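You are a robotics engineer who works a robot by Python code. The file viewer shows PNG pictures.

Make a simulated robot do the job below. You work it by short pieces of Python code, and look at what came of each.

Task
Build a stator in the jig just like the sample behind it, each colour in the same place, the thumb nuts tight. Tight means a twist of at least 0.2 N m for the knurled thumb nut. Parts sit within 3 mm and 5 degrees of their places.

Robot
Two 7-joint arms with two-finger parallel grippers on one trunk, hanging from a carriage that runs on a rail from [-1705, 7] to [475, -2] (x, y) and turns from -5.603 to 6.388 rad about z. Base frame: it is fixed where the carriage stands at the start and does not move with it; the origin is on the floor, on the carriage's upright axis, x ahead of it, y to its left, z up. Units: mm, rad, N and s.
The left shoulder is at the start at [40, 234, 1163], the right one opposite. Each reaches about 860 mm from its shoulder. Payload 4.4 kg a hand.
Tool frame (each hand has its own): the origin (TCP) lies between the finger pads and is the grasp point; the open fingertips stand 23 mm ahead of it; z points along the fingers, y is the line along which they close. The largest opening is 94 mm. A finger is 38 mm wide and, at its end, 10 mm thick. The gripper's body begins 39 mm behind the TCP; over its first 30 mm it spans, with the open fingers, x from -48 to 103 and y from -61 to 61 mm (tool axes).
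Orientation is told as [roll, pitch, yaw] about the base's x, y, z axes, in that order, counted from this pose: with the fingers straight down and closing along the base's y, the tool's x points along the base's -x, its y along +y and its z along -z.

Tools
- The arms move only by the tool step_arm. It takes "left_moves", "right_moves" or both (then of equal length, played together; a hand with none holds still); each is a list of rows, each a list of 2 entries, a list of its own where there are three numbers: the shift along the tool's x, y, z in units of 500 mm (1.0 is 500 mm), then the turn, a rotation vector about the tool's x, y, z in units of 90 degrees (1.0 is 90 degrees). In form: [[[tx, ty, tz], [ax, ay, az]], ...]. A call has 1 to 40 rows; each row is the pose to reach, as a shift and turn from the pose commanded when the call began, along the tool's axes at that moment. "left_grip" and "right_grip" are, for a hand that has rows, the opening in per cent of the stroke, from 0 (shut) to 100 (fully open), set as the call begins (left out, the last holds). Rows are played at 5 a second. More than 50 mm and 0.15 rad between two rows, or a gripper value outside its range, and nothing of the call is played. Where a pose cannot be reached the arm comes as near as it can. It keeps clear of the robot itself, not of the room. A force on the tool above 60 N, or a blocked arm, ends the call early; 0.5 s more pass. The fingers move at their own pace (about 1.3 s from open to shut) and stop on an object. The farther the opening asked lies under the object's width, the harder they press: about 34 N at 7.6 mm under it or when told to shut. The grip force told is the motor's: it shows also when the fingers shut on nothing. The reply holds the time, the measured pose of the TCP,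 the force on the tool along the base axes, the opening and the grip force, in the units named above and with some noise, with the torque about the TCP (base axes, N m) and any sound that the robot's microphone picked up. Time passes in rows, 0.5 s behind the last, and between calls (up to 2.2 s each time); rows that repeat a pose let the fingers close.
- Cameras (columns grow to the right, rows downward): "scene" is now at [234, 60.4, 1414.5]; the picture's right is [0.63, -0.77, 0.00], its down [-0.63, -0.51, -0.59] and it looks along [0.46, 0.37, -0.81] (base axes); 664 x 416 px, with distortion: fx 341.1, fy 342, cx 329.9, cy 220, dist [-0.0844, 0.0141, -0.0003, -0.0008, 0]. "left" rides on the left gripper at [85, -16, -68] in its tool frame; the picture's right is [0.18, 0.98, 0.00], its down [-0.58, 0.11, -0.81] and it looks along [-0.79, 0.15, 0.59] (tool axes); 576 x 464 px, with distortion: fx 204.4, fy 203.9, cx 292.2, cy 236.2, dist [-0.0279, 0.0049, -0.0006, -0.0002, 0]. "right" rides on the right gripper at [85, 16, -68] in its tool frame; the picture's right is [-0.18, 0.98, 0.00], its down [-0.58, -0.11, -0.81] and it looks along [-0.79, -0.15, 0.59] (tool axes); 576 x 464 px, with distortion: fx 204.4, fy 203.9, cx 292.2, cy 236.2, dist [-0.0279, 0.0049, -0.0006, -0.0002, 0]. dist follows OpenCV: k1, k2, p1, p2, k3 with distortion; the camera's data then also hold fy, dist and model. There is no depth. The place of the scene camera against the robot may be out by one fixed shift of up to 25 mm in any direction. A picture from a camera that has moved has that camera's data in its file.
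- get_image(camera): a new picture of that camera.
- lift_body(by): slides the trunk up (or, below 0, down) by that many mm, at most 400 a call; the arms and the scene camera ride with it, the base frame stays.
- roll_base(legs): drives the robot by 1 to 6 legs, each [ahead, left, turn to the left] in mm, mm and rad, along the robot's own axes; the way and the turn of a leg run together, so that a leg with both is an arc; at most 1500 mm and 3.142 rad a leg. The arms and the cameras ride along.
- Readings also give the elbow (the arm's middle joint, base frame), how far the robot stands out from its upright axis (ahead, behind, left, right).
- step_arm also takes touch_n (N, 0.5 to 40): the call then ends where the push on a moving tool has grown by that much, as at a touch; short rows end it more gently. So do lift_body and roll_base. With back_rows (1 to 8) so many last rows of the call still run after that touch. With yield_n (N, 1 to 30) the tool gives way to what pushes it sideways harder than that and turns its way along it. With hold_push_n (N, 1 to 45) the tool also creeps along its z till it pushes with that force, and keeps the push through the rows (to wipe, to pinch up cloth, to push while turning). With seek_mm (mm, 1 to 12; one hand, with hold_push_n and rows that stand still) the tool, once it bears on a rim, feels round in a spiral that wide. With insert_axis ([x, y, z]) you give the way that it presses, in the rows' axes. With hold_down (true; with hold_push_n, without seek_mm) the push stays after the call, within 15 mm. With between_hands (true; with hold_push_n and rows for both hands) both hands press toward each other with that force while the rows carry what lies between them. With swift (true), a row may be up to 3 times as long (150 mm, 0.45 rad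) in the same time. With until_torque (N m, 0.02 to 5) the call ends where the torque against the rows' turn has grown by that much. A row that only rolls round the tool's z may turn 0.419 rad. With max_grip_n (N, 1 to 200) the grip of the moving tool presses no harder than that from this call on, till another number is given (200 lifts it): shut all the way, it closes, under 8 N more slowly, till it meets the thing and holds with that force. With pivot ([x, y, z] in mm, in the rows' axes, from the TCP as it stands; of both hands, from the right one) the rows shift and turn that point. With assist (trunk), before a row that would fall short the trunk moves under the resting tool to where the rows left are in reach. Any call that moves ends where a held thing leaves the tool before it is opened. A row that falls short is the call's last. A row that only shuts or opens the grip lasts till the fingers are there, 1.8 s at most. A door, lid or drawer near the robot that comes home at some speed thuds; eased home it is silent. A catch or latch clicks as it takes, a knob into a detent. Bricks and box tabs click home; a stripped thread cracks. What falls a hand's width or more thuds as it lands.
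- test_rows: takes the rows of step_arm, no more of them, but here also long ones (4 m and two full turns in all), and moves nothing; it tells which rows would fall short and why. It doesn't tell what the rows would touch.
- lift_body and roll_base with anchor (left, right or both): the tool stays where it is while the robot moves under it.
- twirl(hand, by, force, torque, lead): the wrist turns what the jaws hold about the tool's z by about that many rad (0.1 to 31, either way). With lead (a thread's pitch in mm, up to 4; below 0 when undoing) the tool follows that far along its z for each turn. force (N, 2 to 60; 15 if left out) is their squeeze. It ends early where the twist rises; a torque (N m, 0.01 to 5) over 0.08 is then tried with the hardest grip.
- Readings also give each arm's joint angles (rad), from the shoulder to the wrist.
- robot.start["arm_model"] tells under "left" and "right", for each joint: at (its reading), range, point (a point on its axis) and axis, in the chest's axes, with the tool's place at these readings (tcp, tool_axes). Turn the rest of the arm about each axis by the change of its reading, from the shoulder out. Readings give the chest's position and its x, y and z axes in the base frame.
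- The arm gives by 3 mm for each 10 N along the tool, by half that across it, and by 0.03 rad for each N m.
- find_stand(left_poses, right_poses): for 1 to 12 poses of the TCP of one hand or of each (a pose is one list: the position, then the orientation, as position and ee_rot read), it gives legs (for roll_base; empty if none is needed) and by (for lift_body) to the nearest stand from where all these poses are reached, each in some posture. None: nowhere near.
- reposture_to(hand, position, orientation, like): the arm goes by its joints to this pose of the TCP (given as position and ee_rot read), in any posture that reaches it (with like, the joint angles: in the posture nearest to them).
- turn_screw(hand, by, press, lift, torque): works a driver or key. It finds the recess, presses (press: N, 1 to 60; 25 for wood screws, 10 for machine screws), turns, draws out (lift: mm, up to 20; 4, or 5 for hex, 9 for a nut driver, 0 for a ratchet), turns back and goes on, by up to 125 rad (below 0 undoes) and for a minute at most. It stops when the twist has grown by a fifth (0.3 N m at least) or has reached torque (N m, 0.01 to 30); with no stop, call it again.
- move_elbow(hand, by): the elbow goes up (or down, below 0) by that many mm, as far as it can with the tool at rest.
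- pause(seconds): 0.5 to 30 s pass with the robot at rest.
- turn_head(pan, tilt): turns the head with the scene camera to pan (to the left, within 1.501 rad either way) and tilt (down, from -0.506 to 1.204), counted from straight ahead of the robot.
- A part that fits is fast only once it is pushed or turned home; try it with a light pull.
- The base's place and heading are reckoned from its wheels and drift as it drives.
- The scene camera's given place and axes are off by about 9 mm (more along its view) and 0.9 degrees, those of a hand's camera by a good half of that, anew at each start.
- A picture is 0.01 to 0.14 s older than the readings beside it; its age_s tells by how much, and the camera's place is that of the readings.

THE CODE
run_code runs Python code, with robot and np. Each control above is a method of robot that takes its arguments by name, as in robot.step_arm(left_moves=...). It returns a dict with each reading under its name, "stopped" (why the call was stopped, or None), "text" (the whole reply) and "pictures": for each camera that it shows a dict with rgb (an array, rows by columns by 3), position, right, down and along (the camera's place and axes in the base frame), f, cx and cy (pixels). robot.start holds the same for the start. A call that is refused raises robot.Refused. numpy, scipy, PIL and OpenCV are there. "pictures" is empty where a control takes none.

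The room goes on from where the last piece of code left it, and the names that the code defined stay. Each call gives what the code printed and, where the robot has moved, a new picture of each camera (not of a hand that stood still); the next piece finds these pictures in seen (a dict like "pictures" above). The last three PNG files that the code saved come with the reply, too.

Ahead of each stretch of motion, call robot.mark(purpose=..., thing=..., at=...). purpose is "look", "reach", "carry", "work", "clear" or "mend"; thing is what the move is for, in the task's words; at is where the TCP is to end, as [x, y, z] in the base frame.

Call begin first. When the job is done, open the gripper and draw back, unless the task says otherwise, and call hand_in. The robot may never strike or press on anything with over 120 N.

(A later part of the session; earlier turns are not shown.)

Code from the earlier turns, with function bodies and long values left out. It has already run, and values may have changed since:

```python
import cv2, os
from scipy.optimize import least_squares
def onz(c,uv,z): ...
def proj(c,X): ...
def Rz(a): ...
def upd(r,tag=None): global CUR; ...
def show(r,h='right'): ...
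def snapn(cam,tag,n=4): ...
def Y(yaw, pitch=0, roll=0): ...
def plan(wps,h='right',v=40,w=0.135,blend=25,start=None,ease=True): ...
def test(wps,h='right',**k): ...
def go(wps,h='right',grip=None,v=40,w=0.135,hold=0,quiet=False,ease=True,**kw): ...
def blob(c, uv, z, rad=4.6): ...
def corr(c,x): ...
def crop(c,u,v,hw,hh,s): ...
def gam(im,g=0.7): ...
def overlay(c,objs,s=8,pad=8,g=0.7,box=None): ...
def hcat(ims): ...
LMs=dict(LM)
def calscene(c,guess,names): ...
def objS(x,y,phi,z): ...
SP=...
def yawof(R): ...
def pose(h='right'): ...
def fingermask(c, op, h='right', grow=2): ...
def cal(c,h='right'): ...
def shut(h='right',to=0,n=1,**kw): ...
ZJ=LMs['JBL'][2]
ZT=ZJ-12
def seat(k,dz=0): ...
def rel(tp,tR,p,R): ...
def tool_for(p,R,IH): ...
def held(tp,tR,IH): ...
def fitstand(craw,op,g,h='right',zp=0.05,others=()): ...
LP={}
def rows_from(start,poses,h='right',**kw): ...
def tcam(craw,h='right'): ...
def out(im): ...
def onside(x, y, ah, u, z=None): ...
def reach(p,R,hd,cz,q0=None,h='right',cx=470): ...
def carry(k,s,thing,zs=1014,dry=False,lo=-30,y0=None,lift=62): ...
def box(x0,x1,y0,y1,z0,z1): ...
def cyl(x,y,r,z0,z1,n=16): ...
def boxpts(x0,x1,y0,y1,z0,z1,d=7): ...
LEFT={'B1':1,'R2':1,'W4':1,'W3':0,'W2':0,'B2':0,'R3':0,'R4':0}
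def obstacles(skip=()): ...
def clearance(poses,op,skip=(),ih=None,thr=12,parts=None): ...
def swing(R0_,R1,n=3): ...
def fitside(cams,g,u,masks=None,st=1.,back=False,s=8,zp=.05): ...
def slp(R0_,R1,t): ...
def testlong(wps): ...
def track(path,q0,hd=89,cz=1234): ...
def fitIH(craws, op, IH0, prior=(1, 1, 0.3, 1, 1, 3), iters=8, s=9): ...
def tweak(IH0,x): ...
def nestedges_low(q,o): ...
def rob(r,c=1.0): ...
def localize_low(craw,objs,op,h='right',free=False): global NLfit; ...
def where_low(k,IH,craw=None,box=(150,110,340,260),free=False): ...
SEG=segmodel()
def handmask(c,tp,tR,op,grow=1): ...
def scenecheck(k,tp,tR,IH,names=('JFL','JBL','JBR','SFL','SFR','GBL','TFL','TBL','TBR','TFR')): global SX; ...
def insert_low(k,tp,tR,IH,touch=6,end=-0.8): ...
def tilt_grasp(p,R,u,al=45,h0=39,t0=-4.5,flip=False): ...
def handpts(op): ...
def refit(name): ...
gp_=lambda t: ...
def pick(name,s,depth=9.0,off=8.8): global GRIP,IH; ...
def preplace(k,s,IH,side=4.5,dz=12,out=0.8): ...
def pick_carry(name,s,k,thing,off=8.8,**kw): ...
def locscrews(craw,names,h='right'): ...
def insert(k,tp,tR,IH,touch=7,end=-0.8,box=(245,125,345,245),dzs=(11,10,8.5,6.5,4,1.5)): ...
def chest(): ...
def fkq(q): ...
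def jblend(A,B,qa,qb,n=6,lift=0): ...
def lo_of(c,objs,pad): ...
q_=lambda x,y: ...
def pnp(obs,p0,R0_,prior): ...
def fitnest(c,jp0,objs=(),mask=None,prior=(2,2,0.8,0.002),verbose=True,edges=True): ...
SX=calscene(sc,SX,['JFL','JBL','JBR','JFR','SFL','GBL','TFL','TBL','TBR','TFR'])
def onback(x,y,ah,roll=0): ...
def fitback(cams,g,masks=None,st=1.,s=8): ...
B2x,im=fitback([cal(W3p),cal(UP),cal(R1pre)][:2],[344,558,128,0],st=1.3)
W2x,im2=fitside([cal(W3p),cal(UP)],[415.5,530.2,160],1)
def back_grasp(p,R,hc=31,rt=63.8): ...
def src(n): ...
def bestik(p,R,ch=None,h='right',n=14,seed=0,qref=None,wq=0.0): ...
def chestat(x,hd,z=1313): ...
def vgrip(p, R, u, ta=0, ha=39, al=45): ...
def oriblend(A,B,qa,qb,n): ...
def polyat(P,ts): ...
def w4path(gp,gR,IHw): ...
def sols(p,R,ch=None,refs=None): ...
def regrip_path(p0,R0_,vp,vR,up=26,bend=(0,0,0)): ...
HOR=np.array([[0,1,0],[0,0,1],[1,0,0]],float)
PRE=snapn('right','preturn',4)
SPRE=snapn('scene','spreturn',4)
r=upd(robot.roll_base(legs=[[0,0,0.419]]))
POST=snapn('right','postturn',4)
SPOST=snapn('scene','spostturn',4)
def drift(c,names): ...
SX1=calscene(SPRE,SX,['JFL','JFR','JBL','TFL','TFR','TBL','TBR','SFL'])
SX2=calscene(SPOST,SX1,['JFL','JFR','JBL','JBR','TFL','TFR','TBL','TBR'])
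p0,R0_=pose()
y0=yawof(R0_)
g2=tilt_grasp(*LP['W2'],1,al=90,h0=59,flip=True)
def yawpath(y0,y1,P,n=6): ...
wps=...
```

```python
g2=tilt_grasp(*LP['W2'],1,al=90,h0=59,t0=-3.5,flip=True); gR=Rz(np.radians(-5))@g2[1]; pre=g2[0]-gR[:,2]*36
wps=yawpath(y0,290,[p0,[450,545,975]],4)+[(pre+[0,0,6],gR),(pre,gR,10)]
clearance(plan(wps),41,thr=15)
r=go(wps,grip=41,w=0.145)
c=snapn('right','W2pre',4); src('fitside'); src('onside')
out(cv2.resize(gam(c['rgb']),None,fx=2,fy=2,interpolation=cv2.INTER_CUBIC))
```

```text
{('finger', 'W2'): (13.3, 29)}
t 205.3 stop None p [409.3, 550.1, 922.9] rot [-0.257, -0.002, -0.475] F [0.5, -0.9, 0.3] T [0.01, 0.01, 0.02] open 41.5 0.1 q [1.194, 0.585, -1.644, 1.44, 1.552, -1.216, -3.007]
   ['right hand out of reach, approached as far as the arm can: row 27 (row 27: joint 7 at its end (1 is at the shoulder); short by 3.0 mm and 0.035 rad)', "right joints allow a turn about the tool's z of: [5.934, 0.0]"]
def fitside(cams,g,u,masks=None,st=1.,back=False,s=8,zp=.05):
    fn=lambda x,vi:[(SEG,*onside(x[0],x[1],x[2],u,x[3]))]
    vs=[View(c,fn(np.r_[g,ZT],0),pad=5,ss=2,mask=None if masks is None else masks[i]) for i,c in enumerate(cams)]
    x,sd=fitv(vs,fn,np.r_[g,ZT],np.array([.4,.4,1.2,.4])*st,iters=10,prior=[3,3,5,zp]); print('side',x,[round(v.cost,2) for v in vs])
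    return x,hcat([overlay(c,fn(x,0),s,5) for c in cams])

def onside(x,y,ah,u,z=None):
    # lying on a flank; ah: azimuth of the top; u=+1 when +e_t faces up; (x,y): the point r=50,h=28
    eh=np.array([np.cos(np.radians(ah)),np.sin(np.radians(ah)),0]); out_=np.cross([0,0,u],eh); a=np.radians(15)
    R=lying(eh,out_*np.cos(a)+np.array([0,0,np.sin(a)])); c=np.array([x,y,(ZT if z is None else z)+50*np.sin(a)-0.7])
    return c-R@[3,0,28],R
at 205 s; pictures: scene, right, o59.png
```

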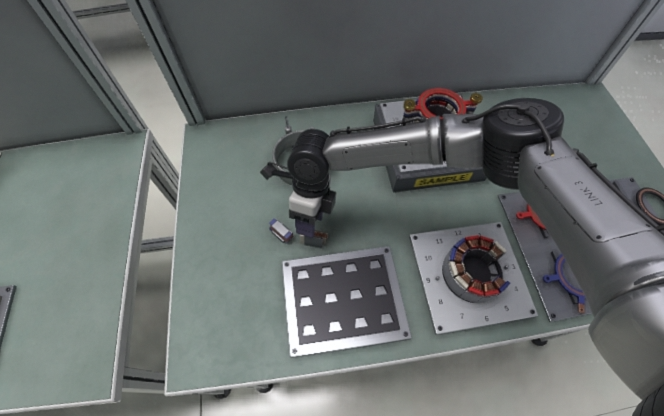

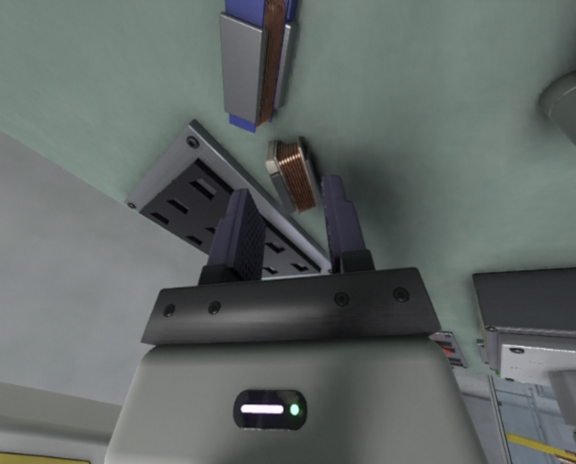

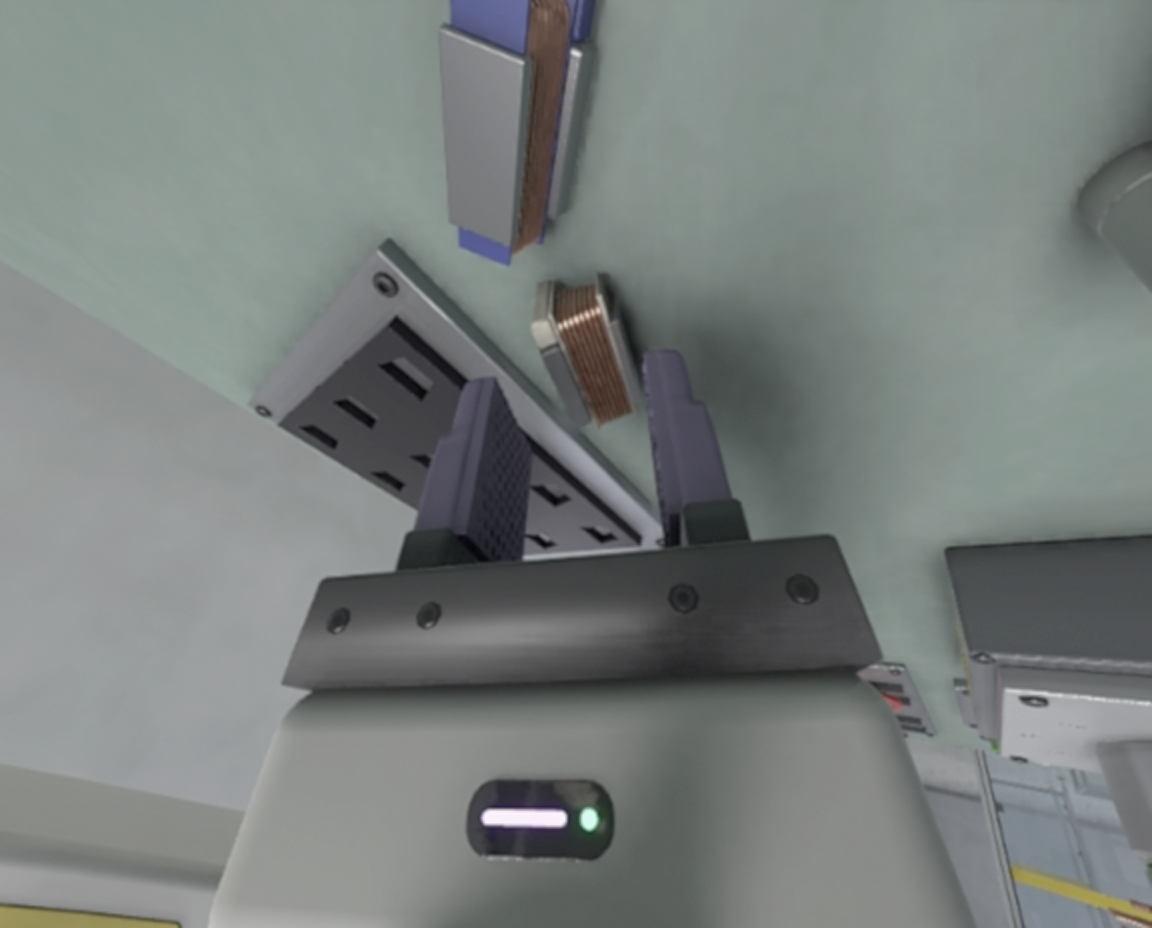

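```python
cc=cal(c); m=fingermask(cc,41.5,grow=1)
x,im=fitside([cc],np.array(W2x[:3]),1,masks=[m],s=9); print(x-W2x)
xb,im2=fitback([cc],np.array(B2x),s=5); print(xb-B2x)
drift(cc,['TBL'])
out(hcat([im,im2]))
```

```text
side [413.58 532.4  159.82 849.67] [0.19]
[-0.01  0.39  0.04 -0.03]
back [343.66 559.78 128.51  -2.86] [0.13]
[-0.31  0.69 -0.02 -0.17]
   TBL [-0.25  0.4 ]
at 205 s; pictures: o60.png
```

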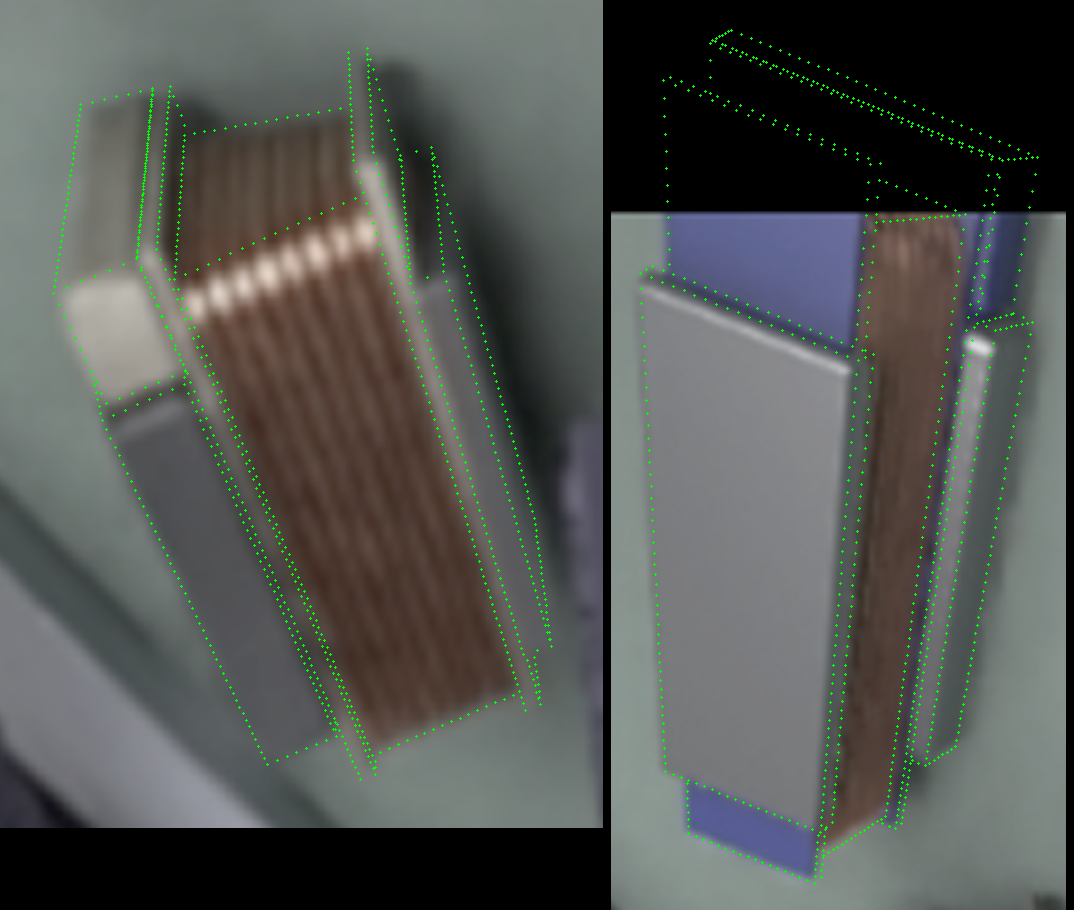

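```python
W2x=x; B2x=xb; LP['B2']=onback(*B2x)
LP['W2']=onside(W2x[0],W2x[1],W2x[2],1)
pw,Rw=LP['W2']; piv=pw+Rw@[3,0,34]; D=Rz(np.radians(-9.5)); pw2,Rw2=piv+D@(pw-piv),D@Rw
g2=tilt_grasp(pw2,Rw2,1,al=90,h0=59,t0=-3.5,flip=True); z=g2[1][:,2]
wps=[(g2[0]-z*24,g2[1],14),(g2[0],g2[1],11)]
clearance(plan(wps),41.5,thr=10); rr=test(wps)
if 'every' in rr['text']:
    r=go(wps); r=shut()
    c=snapn('right','W2grip',4); IHw=rel(*g2,pw2,Rw2); print(IHw)
    IHn,im=fitIH([c],r['right_opening'],IHw,prior=(.3,1,1.5,2,.5,.5)); out(im); print(IHn)
```

```text
{('finger', 'W2'): (3.8, 5), ('finger', 'table'): (1.2, 5)}
6 rows: every row is in reach
t 206.7 stop None p [405.4, 539.8, 880.5] rot [-0.26, 0.003, -0.514] F [-0.5, -1.0, 0.8] T [-0.03, -0.02, -0.02] open 41.4 0.1 q [1.122, 0.55, -1.648, 1.379, 1.508, -1.147, -2.993]
   ["right joints allow a turn about the tool's z of: [5.934, 0.0]"]
t 207.7 stop None p [405.3, 539.9, 880.7] rot [-0.26, 0.003, -0.514] F [0.7, 0.5, 0.3] T [-0.05, 0.02, 0.01] open 29.6 33.7 q [1.122, 0.55, -1.648, 1.379, 1.51, -1.147, -2.993]
   ["right joints allow a turn about the tool's z of: [5.934, 0.0]"]
(array([-40. ,   3. ,  19.5]), array([[-0., -0.,  1.],
       [-1.,  0.,  0.],
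       [-0., -1., -0.]]))
IHfit [ 0.51 -1.05 -2.62 -1.67 -0.55  0.08] sd [0.06 0.19 0.17 0.28 0.13 0.26] [0.26]
(array([-42.63,   2.15,  21.61]), array([[ 0.01, -0.03,  1.  ],
       [-1.  ,  0.  ,  0.01],
       [-0.  , -1.  , -0.03]]))
at 208 s; pictures: scene, right, o61.png
```

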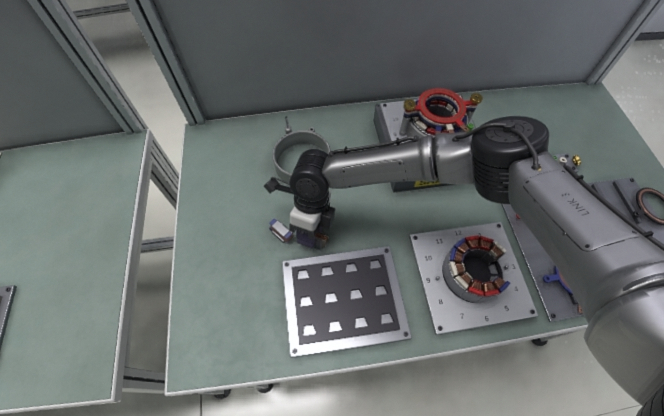

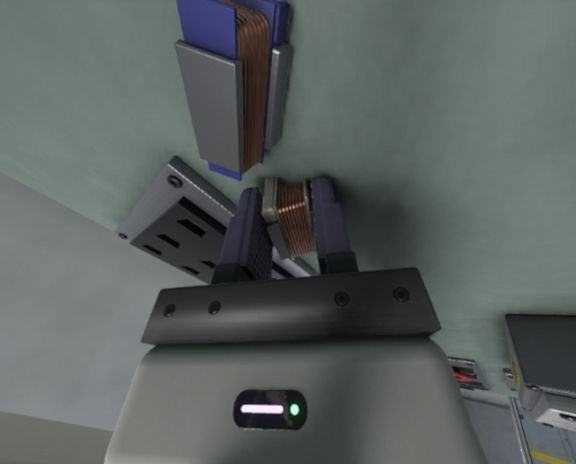

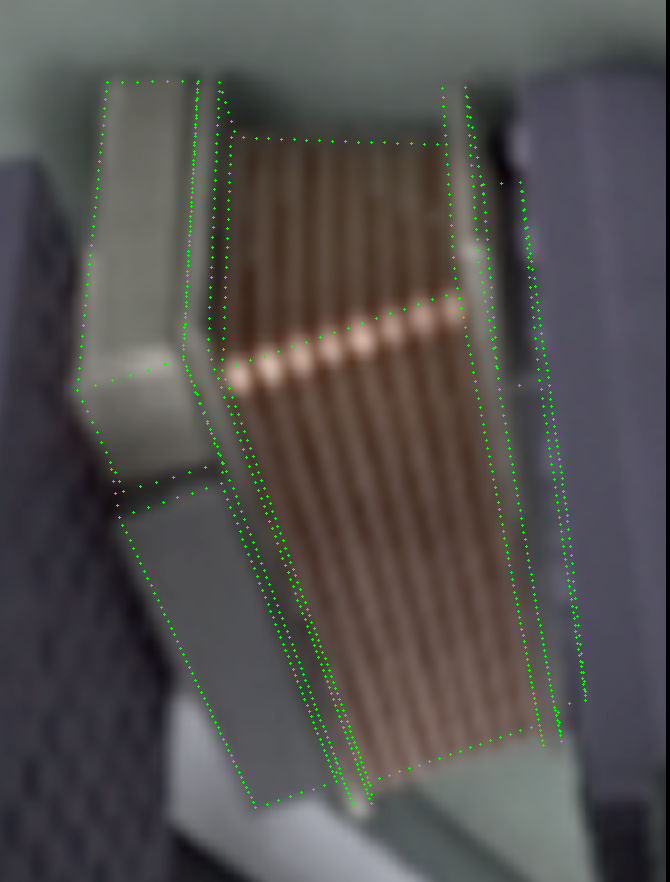

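```python
IHw=(np.array([-41,2.8,20.3]),IHw[1]); LEFT.pop('W2',None)
def toF(IHw,via,tpF,n=12,lift=55):
    p0,R0_=pose(); A=(p0+[0,0,lift],R0_); B=(tpF+[0,0,28],HOR)
    ob=oriblend(A,B,CUR['right_joint angles'],[0.2,1.3,-1.9,1.97,-1.4,-1.7,-0.65],n)
    P=polyat([A[0]]+via+[B[0]],np.linspace(0,1,n+1))
    return [(p0+[0,0,10],R0_,9),(A[0],R0_,22)]+[(P[i],ob[i][1],38) for i in range(1,n)]+[(B[0],HOR,34),(tpF+[0,0,9],HOR,12)]
tpF=np.array([826,312,902.7])
wps=toF(IHw,[[560,550,975],[760,545,995],[850,490,990],[860,410,975],[848,345,955]],tpF)
for w in wps: print(w[0],w[1][:,2],w[1][:,0])
path=plan(wps); clearance(path,29.6,ih=IHw,thr=22); rr=test(wps)
print(track(path[::4],CUR['right_joint angles'],113.2,1313))
```

```text
[404.14 541.42 889.77] [-0.13 -0.22 -0.97] [-0.87  0.49  0.  ]
[404.14 541.42 934.77] [-0.13 -0.22 -0.97] [-0.87  0.49  0.  ]
[457.75 544.37 948.61] [ 0.05 -0.11 -0.99] [-0.81  0.58 -0.1 ]
[511.37 547.32 962.45] [ 0.21  0.01 -0.98] [-0.72  0.67 -0.15]
[565.13 549.87 975.51] [ 0.34  0.15 -0.93] [-0.64  0.75 -0.12]
[620.29 548.49 981.03] [ 0.45  0.29 -0.85] [-0.59  0.81 -0.03]
[675.45 547.11 986.55] [ 0.51  0.43 -0.75] [-0.55  0.83  0.1 ]
[730.61 545.73 992.06] [ 0.53  0.57 -0.63] [-0.54  0.8   0.26]
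[782.08 531.51 993.77] [ 0.5   0.69 -0.52] [-0.54  0.72  0.44]
[829.35 502.62 991.15] [ 0.44  0.8  -0.4 ] [-0.52  0.59  0.61]
[853.81 459.54 984.29] [ 0.35  0.89 -0.29] [-0.47  0.44  0.77]
[859.19 405.61 973.65] [ 0.24  0.95 -0.19] [-0.37  0.27  0.89]
[849.55 353.41 957.59] [ 0.12  0.99 -0.09] [-0.21  0.11  0.97]
[826.  312.  930.7] [0. 1. 0.] [0. 0. 1.]
[826.  312.  911.7] [0. 1. 0.] [0. 0. 1.]
{('finger', 'table'): (4.7, 0), ('finger', 'tray'): (18.0, 0), ('finger', 'B2'): (11.6, 0), ('held', 'table'): (0.9, 0), ('held', 'tray'): (17.6, 1), ('held', 'B2'): (13.6, 0), ('rail', 'p5'): (21.2, 20), ('finger', 'p5'): (19.6, 23), ('body', 'ringplate'): (22.0, 24), ('held', 'p5'): (22.0, 24), ('rail', 'ringplate'): (14.0, 26), ('body', 'table'): (14.0, 26), ('held', 'jig'): (9.0, 26), ('finger', 'ringplate'): (20.0, 26)}
27 rows: every row is in reach
[[   1.12    0.55   -1.65    1.38    1.51   -1.15   -3.      0.   1165.96]
 [   1.24    0.65   -1.67    1.57    1.46   -1.28   -2.8     0.02 1205.72]
 [   1.32    0.84   -1.79    1.85    1.13   -1.56   -2.38    0.04 1239.63]
 [   1.29    1.12   -1.9     2.1     0.6    -1.71   -2.09    0.03 1250.79]
 [   1.13    1.47   -2.05    2.23   -0.14   -1.58   -1.71    0.05 1271.84]
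 [   0.86    1.51   -2.3     2.23   -0.85   -1.76   -1.03    0.05 1266.9 ]
 [   0.21    1.29   -1.93    2.06   -1.27   -2.01   -0.67    0.14 1180.75]]
at 208 s; pictures: scene
```

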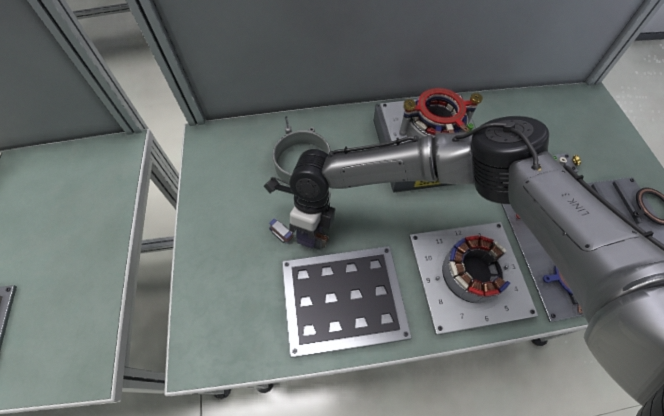

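```python
HOR0=HOR.copy(); HOR=Rz(np.radians(10))@HOR0
tpF=np.array([820,307,902.7])
wps=toF(IHw,[[560,550,975],[760,545,995],[850,490,990],[860,410,975],[846,342,955]],tpF)
path=plan(wps); clearance(path+[(tpF,HOR)],29.6,ih=IHw,thr=14); rr=test(wps)
if 'every' in rr['text']:
    robot.mark(purpose='carry',thing='white segment: stand it upright',at=list(tpF))
    r=go(wps); c=snapn('right','F2',4)
    out(overlay(tcam(c),[(SEG,*IHw)],9,box=(255,165,330,275)))
```

```text
{('finger', 'table'): (4.7, 0), ('finger', 'B2'): (11.6, 0), ('held', 'table'): (0.9, 0), ('held', 'B2'): (13.6, 0), ('held', 'jig'): (-0.0, 27), ('rail', 'ringplate'): (5.0, 27), ('body', 'table'): (5.0, 27)}
27 rows: every row is in reach
t 209.8 stop stopped in row 9 (right hand): the held thing left the tool; the commanded pose is now the measured one p [493.7, 546.5, 960.4] rot [0.097, -0.114, -0.712] F [-0.8, -0.1, -0.2] T [-0.03, -0.02, 0.01] open 0.0 18.5 q [1.299, 0.747, -1.744, 1.73, 1.288, -1.407, -2.553]
   ["right joints allow a turn about the tool's z of: [5.934, -0.349]", 'stopped in row 9 (right hand): the held thing left the tool; the commanded pose is now the measured one']
at 210 s; pictures: scene, right, o62.png
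```

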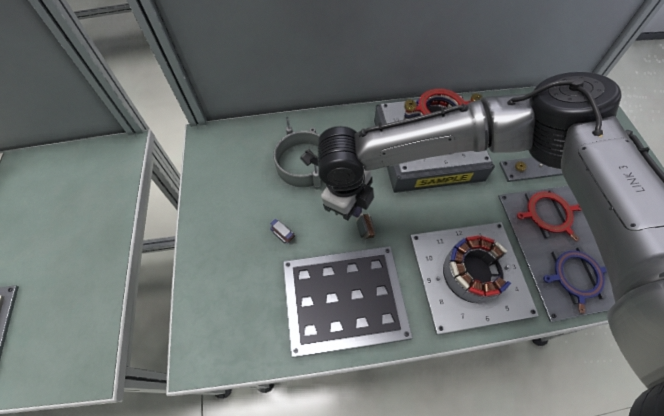

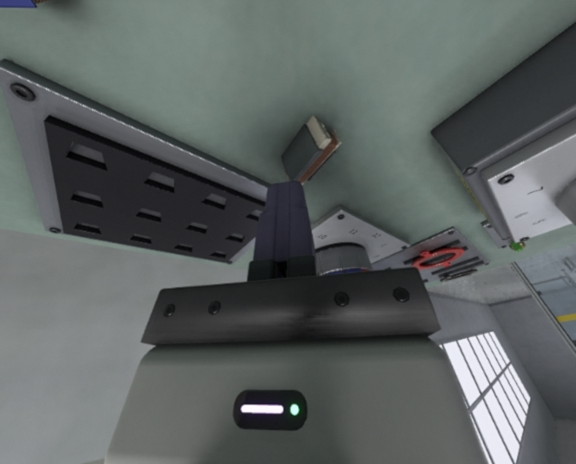

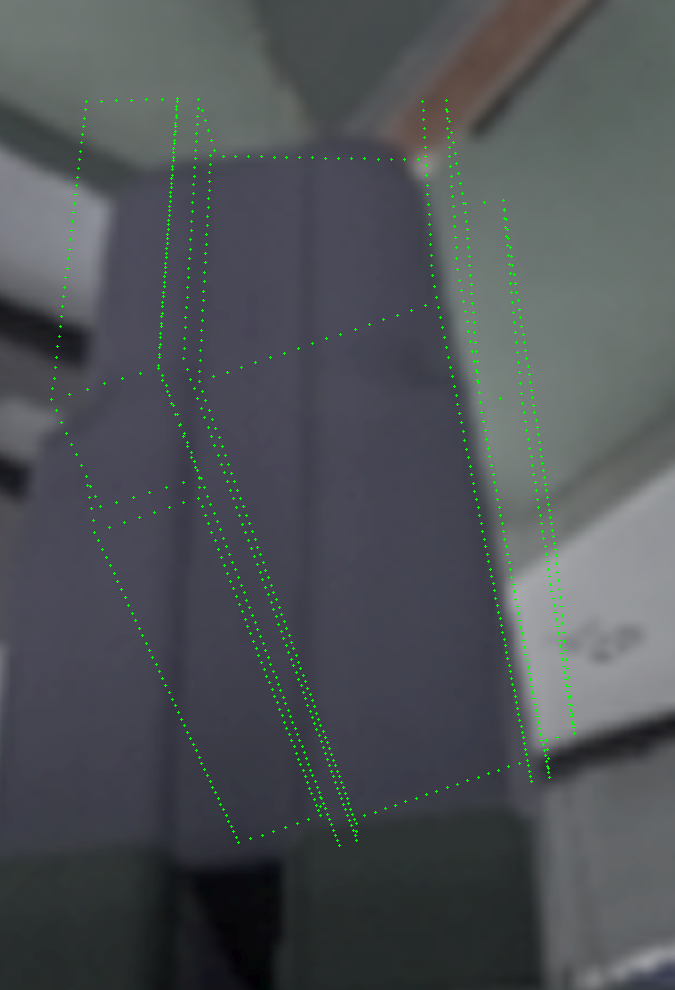

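```python
c=snapn('right','drop3',5); s3=snapn('scene','sdrop3',5); cc=cal(c); sc3=corr(s3,SX2)
out(hcat([gam(crop(c,311,150,45,45,9),.7),gam(crop(s3,366,226,22,22,18),.7)]))
print(onz(cc,(297,178),ZT),onz(sc3,(368,236),ZT))
```

```text
[549.63 510.43 849.71] [535.27 522.97 849.71]
at 210 s; pictures: o63.png
```

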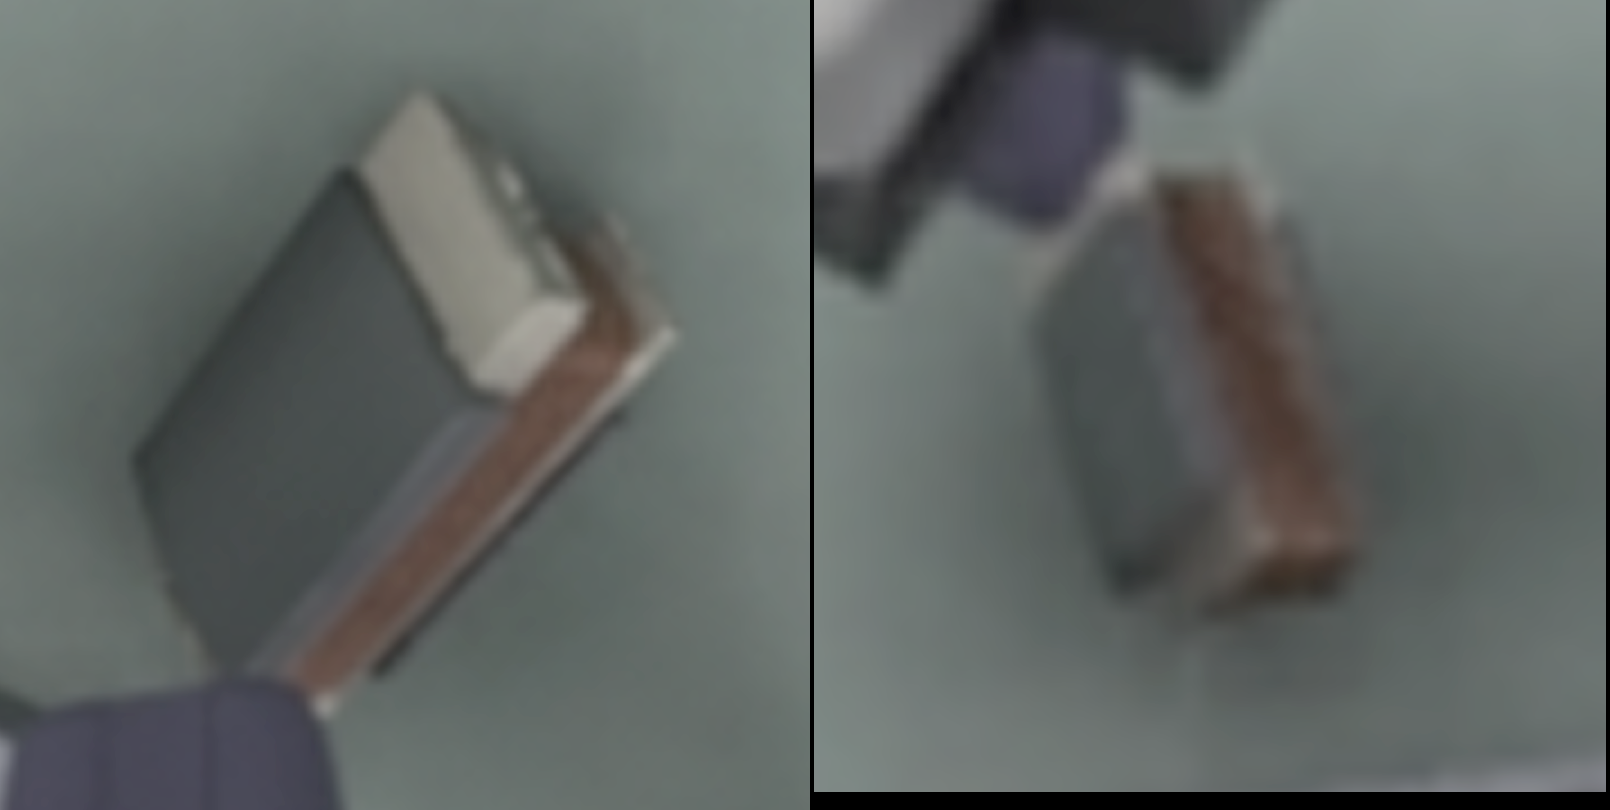

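```python
m=fingermask(cc,0,grow=1)
g=np.array([528,548,100.])
# coarse start from hand-picked corners
def uv(px,py): return np.array([311-45+(px+.5)/9-.5,150-45+(py+.5)/9-.5])
obs=[((62.3,-13.9,57.3),uv(424,92)),((62.3,13.9,57.3),uv(545,295)),((62.5,-15.9,47.4),uv(348,170)),((62.5,-15.9,8.1),uv(133,460)),((38,8.2,57.3),uv(675,332)),((38,8.2,0),uv(325,712))]
def f(x):
    p,R=onside(*x,1); return np.concatenate([proj(cc,p+R@(np.array(a)-[47,0,0]))-b for a,b in obs])
s=least_squares(f,g); print(s.x,s.fun)
x,im=fitside([cc],s.x,1,masks=[m],s=9); out(hcat([im,overlay(sc3,[(SEG,*onside(*x[:3],1))],14,6)]))
```

```text
[531.75 543.59  94.31] [-0.11 -0.8  -0.23  0.5  -0.07 -0.97 -0.61  0.86  1.16  0.15 -0.1   1.23]
side [532.62 543.82  94.74 849.7 ] [0.04]
at 210 s; pictures: o64.png
```

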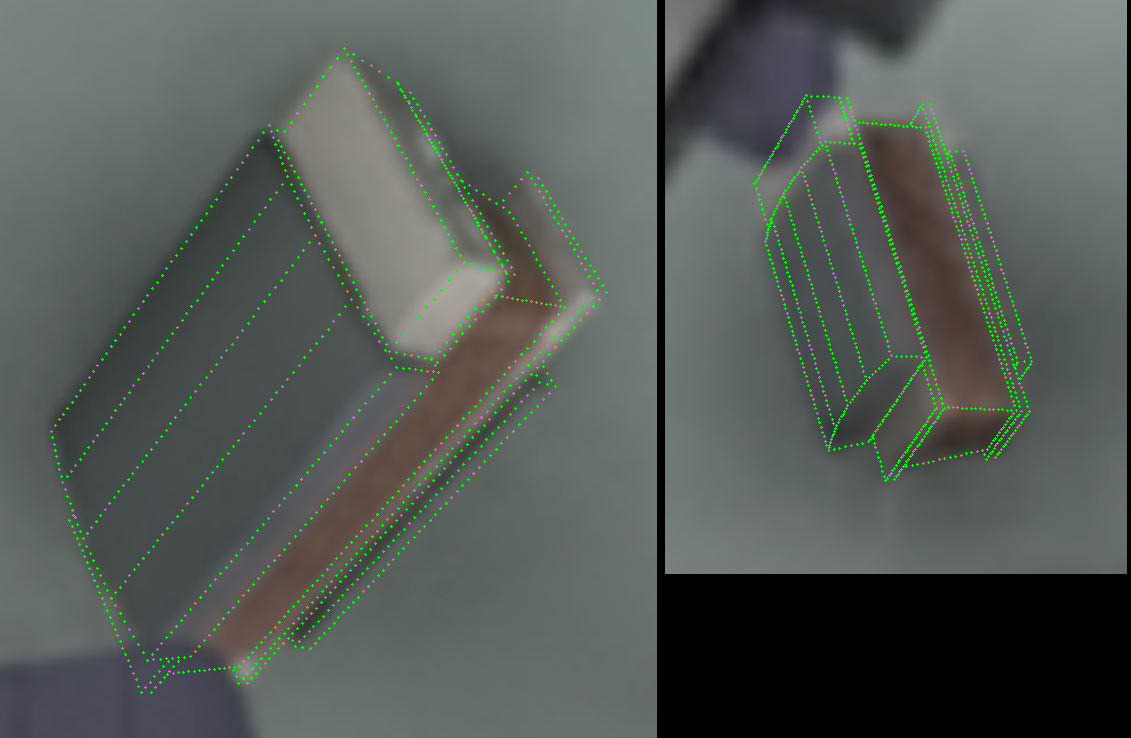

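```python
W2x=x; LP['W2']=onside(*x[:3],1); LEFT['W2']=0; pw,Rw=LP['W2']
g2=tilt_grasp(pw,Rw,1,al=90,h0=58.5,t0=-4.8,flip=True); z=g2[1][:,2]
wps=[(g2[0]-z*52,g2[1],22),(g2[0]-z*28,g2[1],14)]
clearance(plan(wps+[(g2[0],g2[1])]),39,thr=12); rr=test(wps+[(g2[0],g2[1])])
robot.mark(purpose='mend',thing='fallen white segment',at=list(g2[0]))
r=go(wps,grip=39)
c=snapn('right','W2pre3',3); cc=cal(c); x,im=fitside([cc],np.array(W2x[:3]),1,masks=[fingermask(cc,39,grow=1)],s=9); print(x-W2x); out(im)
```

```text
{('finger', 'W2'): (4.9, 9), ('finger', 'table'): (0.2, 10)}
11 rows: every row is in reach
t 212.3 stop None p [544.4, 556.1, 907.9] rot [-0.259, -0.008, -1.491] F [0.2, 0.3, -0.4] T [0.01, -0.01, -0.03] open 39.1 0.0 q [1.07, 0.967, -1.604, 1.712, 1.346, -0.949, -2.061]
   ["right joints allow a turn about the tool's z of: [5.061, -0.873]"]
side [532.64 543.9   94.64 849.68] [0.18]
[ 0.02  0.08 -0.09 -0.02]
at 212 s; pictures: scene, right, o65.png
```

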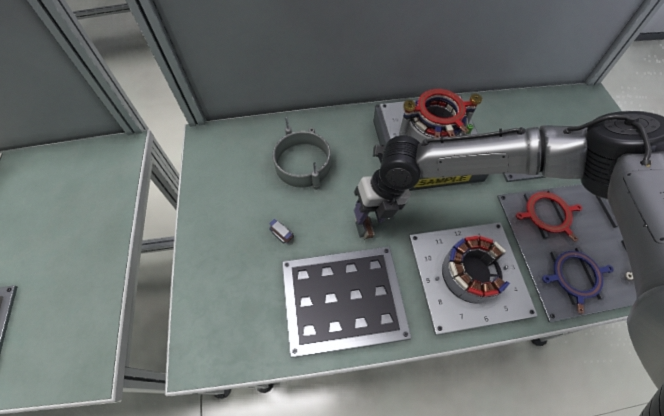

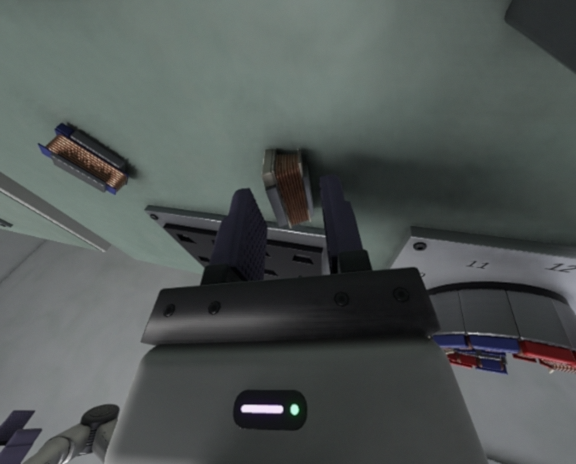

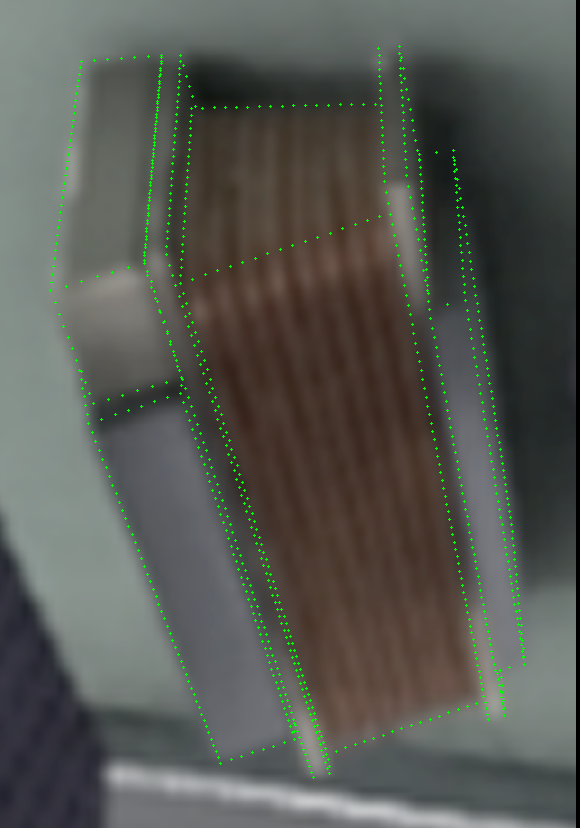

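```python
r=go([(g2[0]-z*0.0,g2[1],10)],touch_n=5); r=shut(); LEFT.pop('W2',None)
IHw=rel(*g2,pw,Rw); p0,R0_=pose()
r=go([(p0+[0,0,16],R0_,6)])
c=snapn('right','W2up',4); out(overlay(tcam(c),[(SEG,*IHw)],9,box=(255,165,330,275))); print(IHw[0])
```

```text
t 214.5 stop stopped in row 5 (right hand): the force on the tool changed by as much as was asked; the commanded pose now lies on the row's line, as far along as the tool got p [535.9, 556.3, 879.0] rot [-0.257, 0.0, -1.49] F [-1.4, -0.5, 1.2] T [-0.01, -0.01, -0.05] open 39.0 0.0 q [1.03, 0.916, -1.611, 1.651, 1.311, -0.909, -2.058]
   ["right joints allow a turn about the tool's z of: [5.236, -0.873]", "stopped in row 5 (right hand): the force on the tool changed by as much as was asked; the commanded pose now lies on the row's line, as far along as the tool got"]
t 215.5 stop None p [535.9, 556.3, 879.0] rot [-0.257, 0.0, -1.49] F [0.9, -1.2, -0.1] T [0.01, 0.03, -0.01] open 29.5 33.8 q [1.03, 0.916, -1.611, 1.651, 1.311, -0.908, -2.059]
   ["right joints allow a turn about the tool's z of: [5.236, -0.873]"]
t 216.8 stop None p [535.9, 556.3, 894.8] rot [-0.257, 0.0, -1.49] F [0.3, -0.2, -2.7] T [0.03, -0.03, 0.02] open 29.4 34.3 q [1.051, 0.934, -1.602, 1.686, 1.316, -0.937, -2.046]
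   ["right joints allow a turn about the tool's z of: [5.236, -0.873]"]
[-39.5   3.   18.2]
at 217 s; pictures: scene, right, o66.png
```

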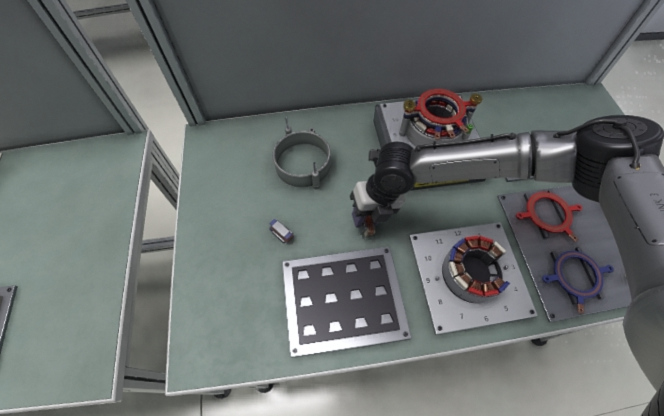

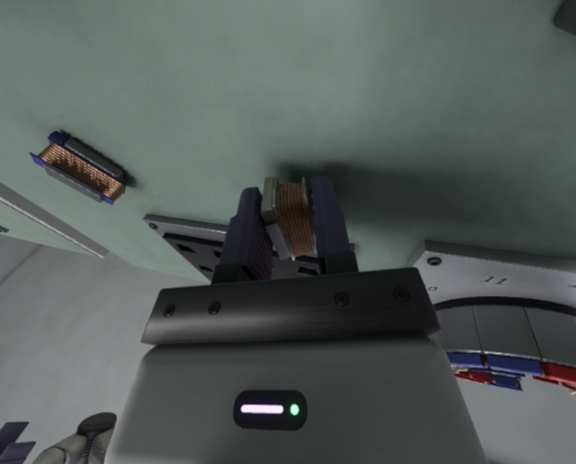

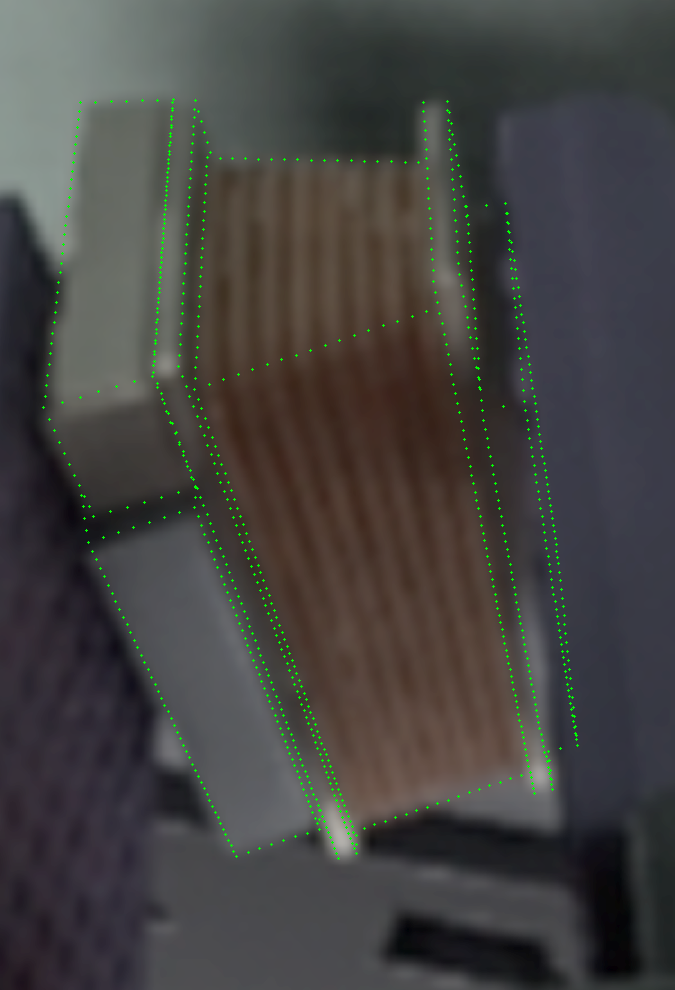

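```python
IHw=(np.array([-39.8,2.8,18.6]),IHw[1]); tpF=np.array([820,308,ZJ+39.8])
def toF(via,tpF,n=12,lift=20,v=28):
    p0,R0_=pose(); A=(p0+[4,0,lift],R0_); B=(tpF+[0,0,28],HOR)
    ob=oriblend(A,B,CUR['right_joint angles'],[0.2,1.3,-1.9,1.97,-1.5,-1.6,-0.55],n)
    P=polyat([A[0]]+via+[B[0]],np.linspace(0,1,n+1))
    return [(A[0],R0_,10)]+[(P[i],ob[i][1],min(v,12+5*i)) for i in range(1,n)]+[(B[0],HOR,v),(tpF+[0,0,9],HOR,12)]
wps=toF([[640,556,935],[770,545,975],[850,490,985],[860,410,972],[846,342,953]],tpF)
path=plan(wps); clearance(path+[(tpF,HOR)],29.6,ih=IHw,thr=22); rr=test(wps)
```

```text
{('finger', 'table'): (21.6, 0), ('held', 'table'): (12.0, 26), ('finger', 'p5'): (20.0, 22), ('body', 'ringplate'): (18.2, 26), ('held', 'p5'): (19.0, 23), ('rail', 'ringplate'): (3.8, 26), ('body', 'table'): (3.8, 26), ('held', 'jig'): (0.0, 26), ('finger', 'ringplate'): (15.9, 26), ('finger', 'jig'): (19.8, 26), ('rail', 'jig'): (13.8, 26)}
26 rows: every row is in reach
at 217 s; pictures: scene
```

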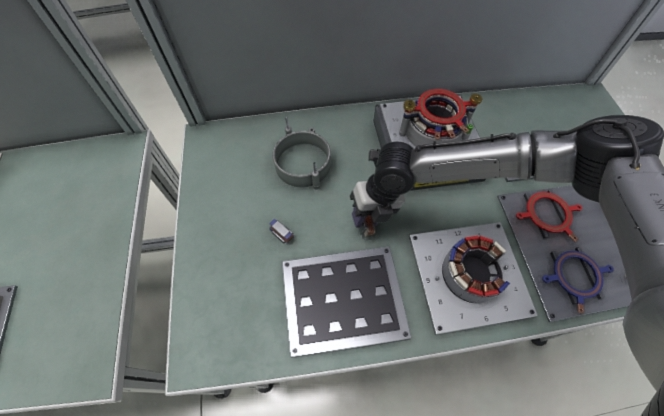

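```python
robot.mark(purpose='carry',thing='white segment: stand it upright',at=list(tpF))
r=go(wps); c=snapn('right','F2',4)
out(overlay(tcam(c),[(SEG,*IHw)],9,box=(255,165,330,275)))
```

```text
t 222.4 stop None p [819.1, 306.5, 909.0] rot [-2.246, 1.568, 2.64] F [-0.6, -0.2, -2.4] T [-0.02, -0.03, -0.02] open 29.4 34.2 q [0.15, 1.276, -1.897, 1.969, -1.414, -1.899, -0.639]
   ["right joints allow a turn about the tool's z of: [3.491, -2.269]"]
at 222 s; pictures: scene, right, o67.png
```

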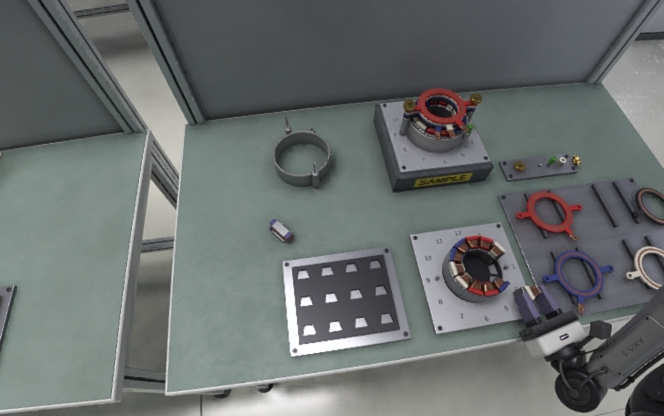

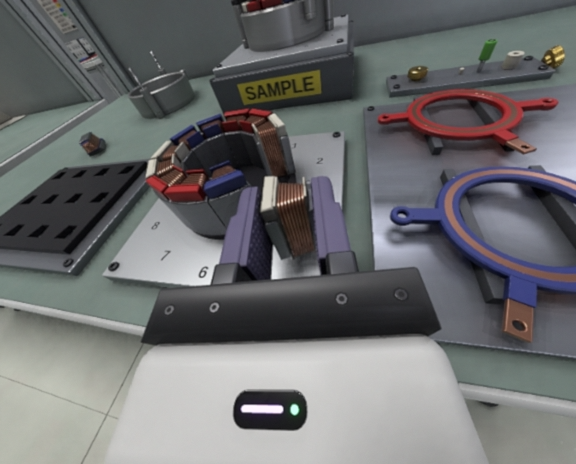

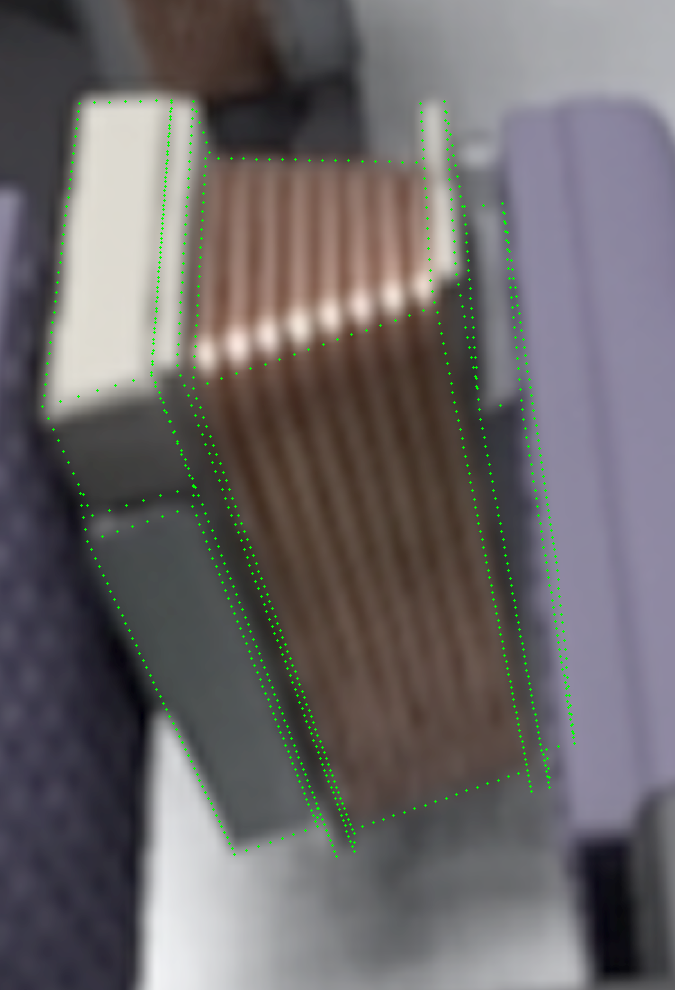

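```python
p0,R0_=pose()
r=rows_from((p0,R0_),[(np.r_[p0[:2],z],HOR) for z in (906,903.5,902,901,900,899.3,899)],touch_n=3.5)
p0,R0_=pose(); ps,Rs=held(p0,R0_,IHw); SP['W2']=[ps[0],ps[1],np.degrees(np.arctan2(Rs[1,0],Rs[0,0])),ZJ]; LEFT['W2']=1; print(SP['W2'],ps)
_,ps,Rs=objS(*SP['W2']); vp,vR=vgrip(ps,Rs,1,ta=-5,ha=35.3); print(vp,vR)
wps=[(p0+[0,0,8],slp(R0_,vR,.12),8),(vp+[0,-3,0],vR),(vp,vR)]
clearance(plan(wps),40,thr=10); test(wps)
IHv=rel(vp,vR,ps,Rs)
for dz,o,s_ in((4,0,0),(12,5,-3)):
    p,R=seat(3,dz); clearance([tool_for(p+R@[o,s_,0],R,IHv)],29.4,skip=('W2',),ih=IHv,thr=10)
```

```text
t 223.7 stop stopped in row 4 (right hand): the force on the tool changed by as much as was asked; the commanded pose now lies on the row's line, as far along as the tool got p [819.6, 307.9, 902.2] rot [-2.594, 1.569, 2.288] F [-0.1, 0.4, 0.3] T [-0.03, -0.02, 0.03] open 29.4 33.8 q [0.147, 1.26, -1.894, 1.944, -1.407, -1.901, -0.63]
   ["right joints allow a turn about the tool's z of: [3.491, -2.269]", "stopped in row 4 (right hand): the force on the tool changed by as much as was asked; the commanded pose now lies on the row's line, as far along as the tool got"]
[np.float64(820.3617557659641), np.float64(327.0054030106844), np.float64(-170.11894966986642), np.float64(861.7134436118694)] [820.36 327.01 861.15]
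[817.03 328.63 926.71] [[-0.12  0.99 -0.12]
 [ 0.7   0.17  0.7 ]
 [ 0.71  0.   -0.71]]
{('finger', 'W2'): (5.0, 5), ('rail', 'ringplate'): (6.7, 0), ('body', 'table'): (7.2, 0), ('finger', 'p5'): (2.5, 7)}
8 rows: every row is in reach
{('finger', 'p1'): (8.5, 0), ('finger', 'p5'): (2.9, 0), ('finger', 'p2'): (1.1, 0), ('held', 'jig'): (-4.0, 0), ('held', 'p2'): (0.7, 0)}
{('finger', 'p5'): (7.9, 0), ('finger', 'p2'): (4.7, 0), ('held', 'jig'): (4.0, 0), ('held', 'p2'): (5.5, 0)}
at 224 s; pictures: scene, right
```

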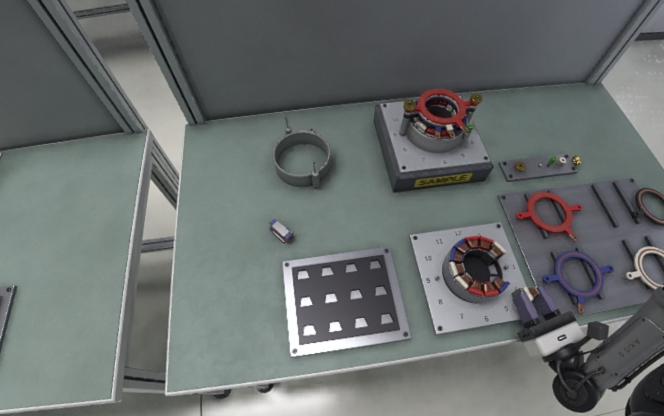

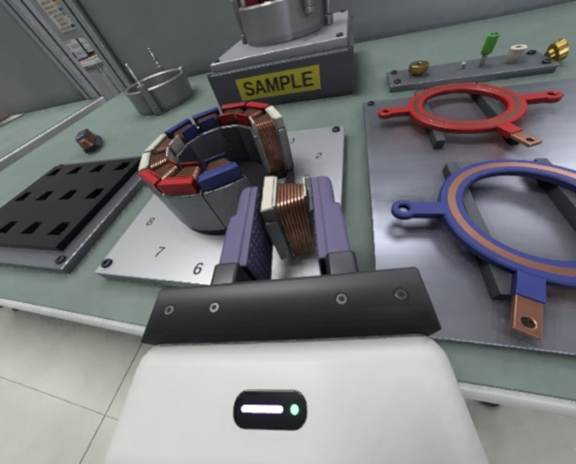

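```python
vp,vR=vgrip(ps,Rs,1,ta=-4,ha=36.2)
robot.mark(purpose='reach',thing='white segment (grip anew on its top)',at=list(vp))
r=shut(to=37)
wps=[(p0+[0,0,8],slp(R0_,vR,.12),8),(vp+[0,-3,1],vR),(vp,vR)]
r=go(wps)
c=snapn('right','W2v',4); x,im=fitstand(c,r['right_opening'],SP['W2']); print(x-SP['W2'])
out(hcat([im,gam(crop(c,292,205,70,60,7),.7)]))
```

```text
t 224.5 stop None p [819.4, 308.1, 901.9] rot [-2.495, 1.569, 2.392] F [-0.8, -0.2, 0.1] T [0.0, 0.06, 0.0] open 37.3 0.1 q [0.148, 1.258, -1.894, 1.944, -1.407, -1.899, -0.632]
   ["right joints allow a turn about the tool's z of: [3.491, -2.269]"]
t 226.4 stop None p [816.5, 328.2, 928.2] rot [0.004, 0.78, -1.395] F [0.2, 0.5, 0.4] T [-0.03, 0.0, 0.03] open 37.3 0.1 q [0.29, 1.646, -1.789, 2.356, -0.806, -1.079, -0.834]
   ["right joints allow a turn about the tool's z of: [3.84, -2.094]"]
stand [ 819.25  328.09 -169.97  861.71] 0.3
[-1.11  1.09  0.15 -0.  ]
at 226 s; pictures: scene, right, o68.png
```

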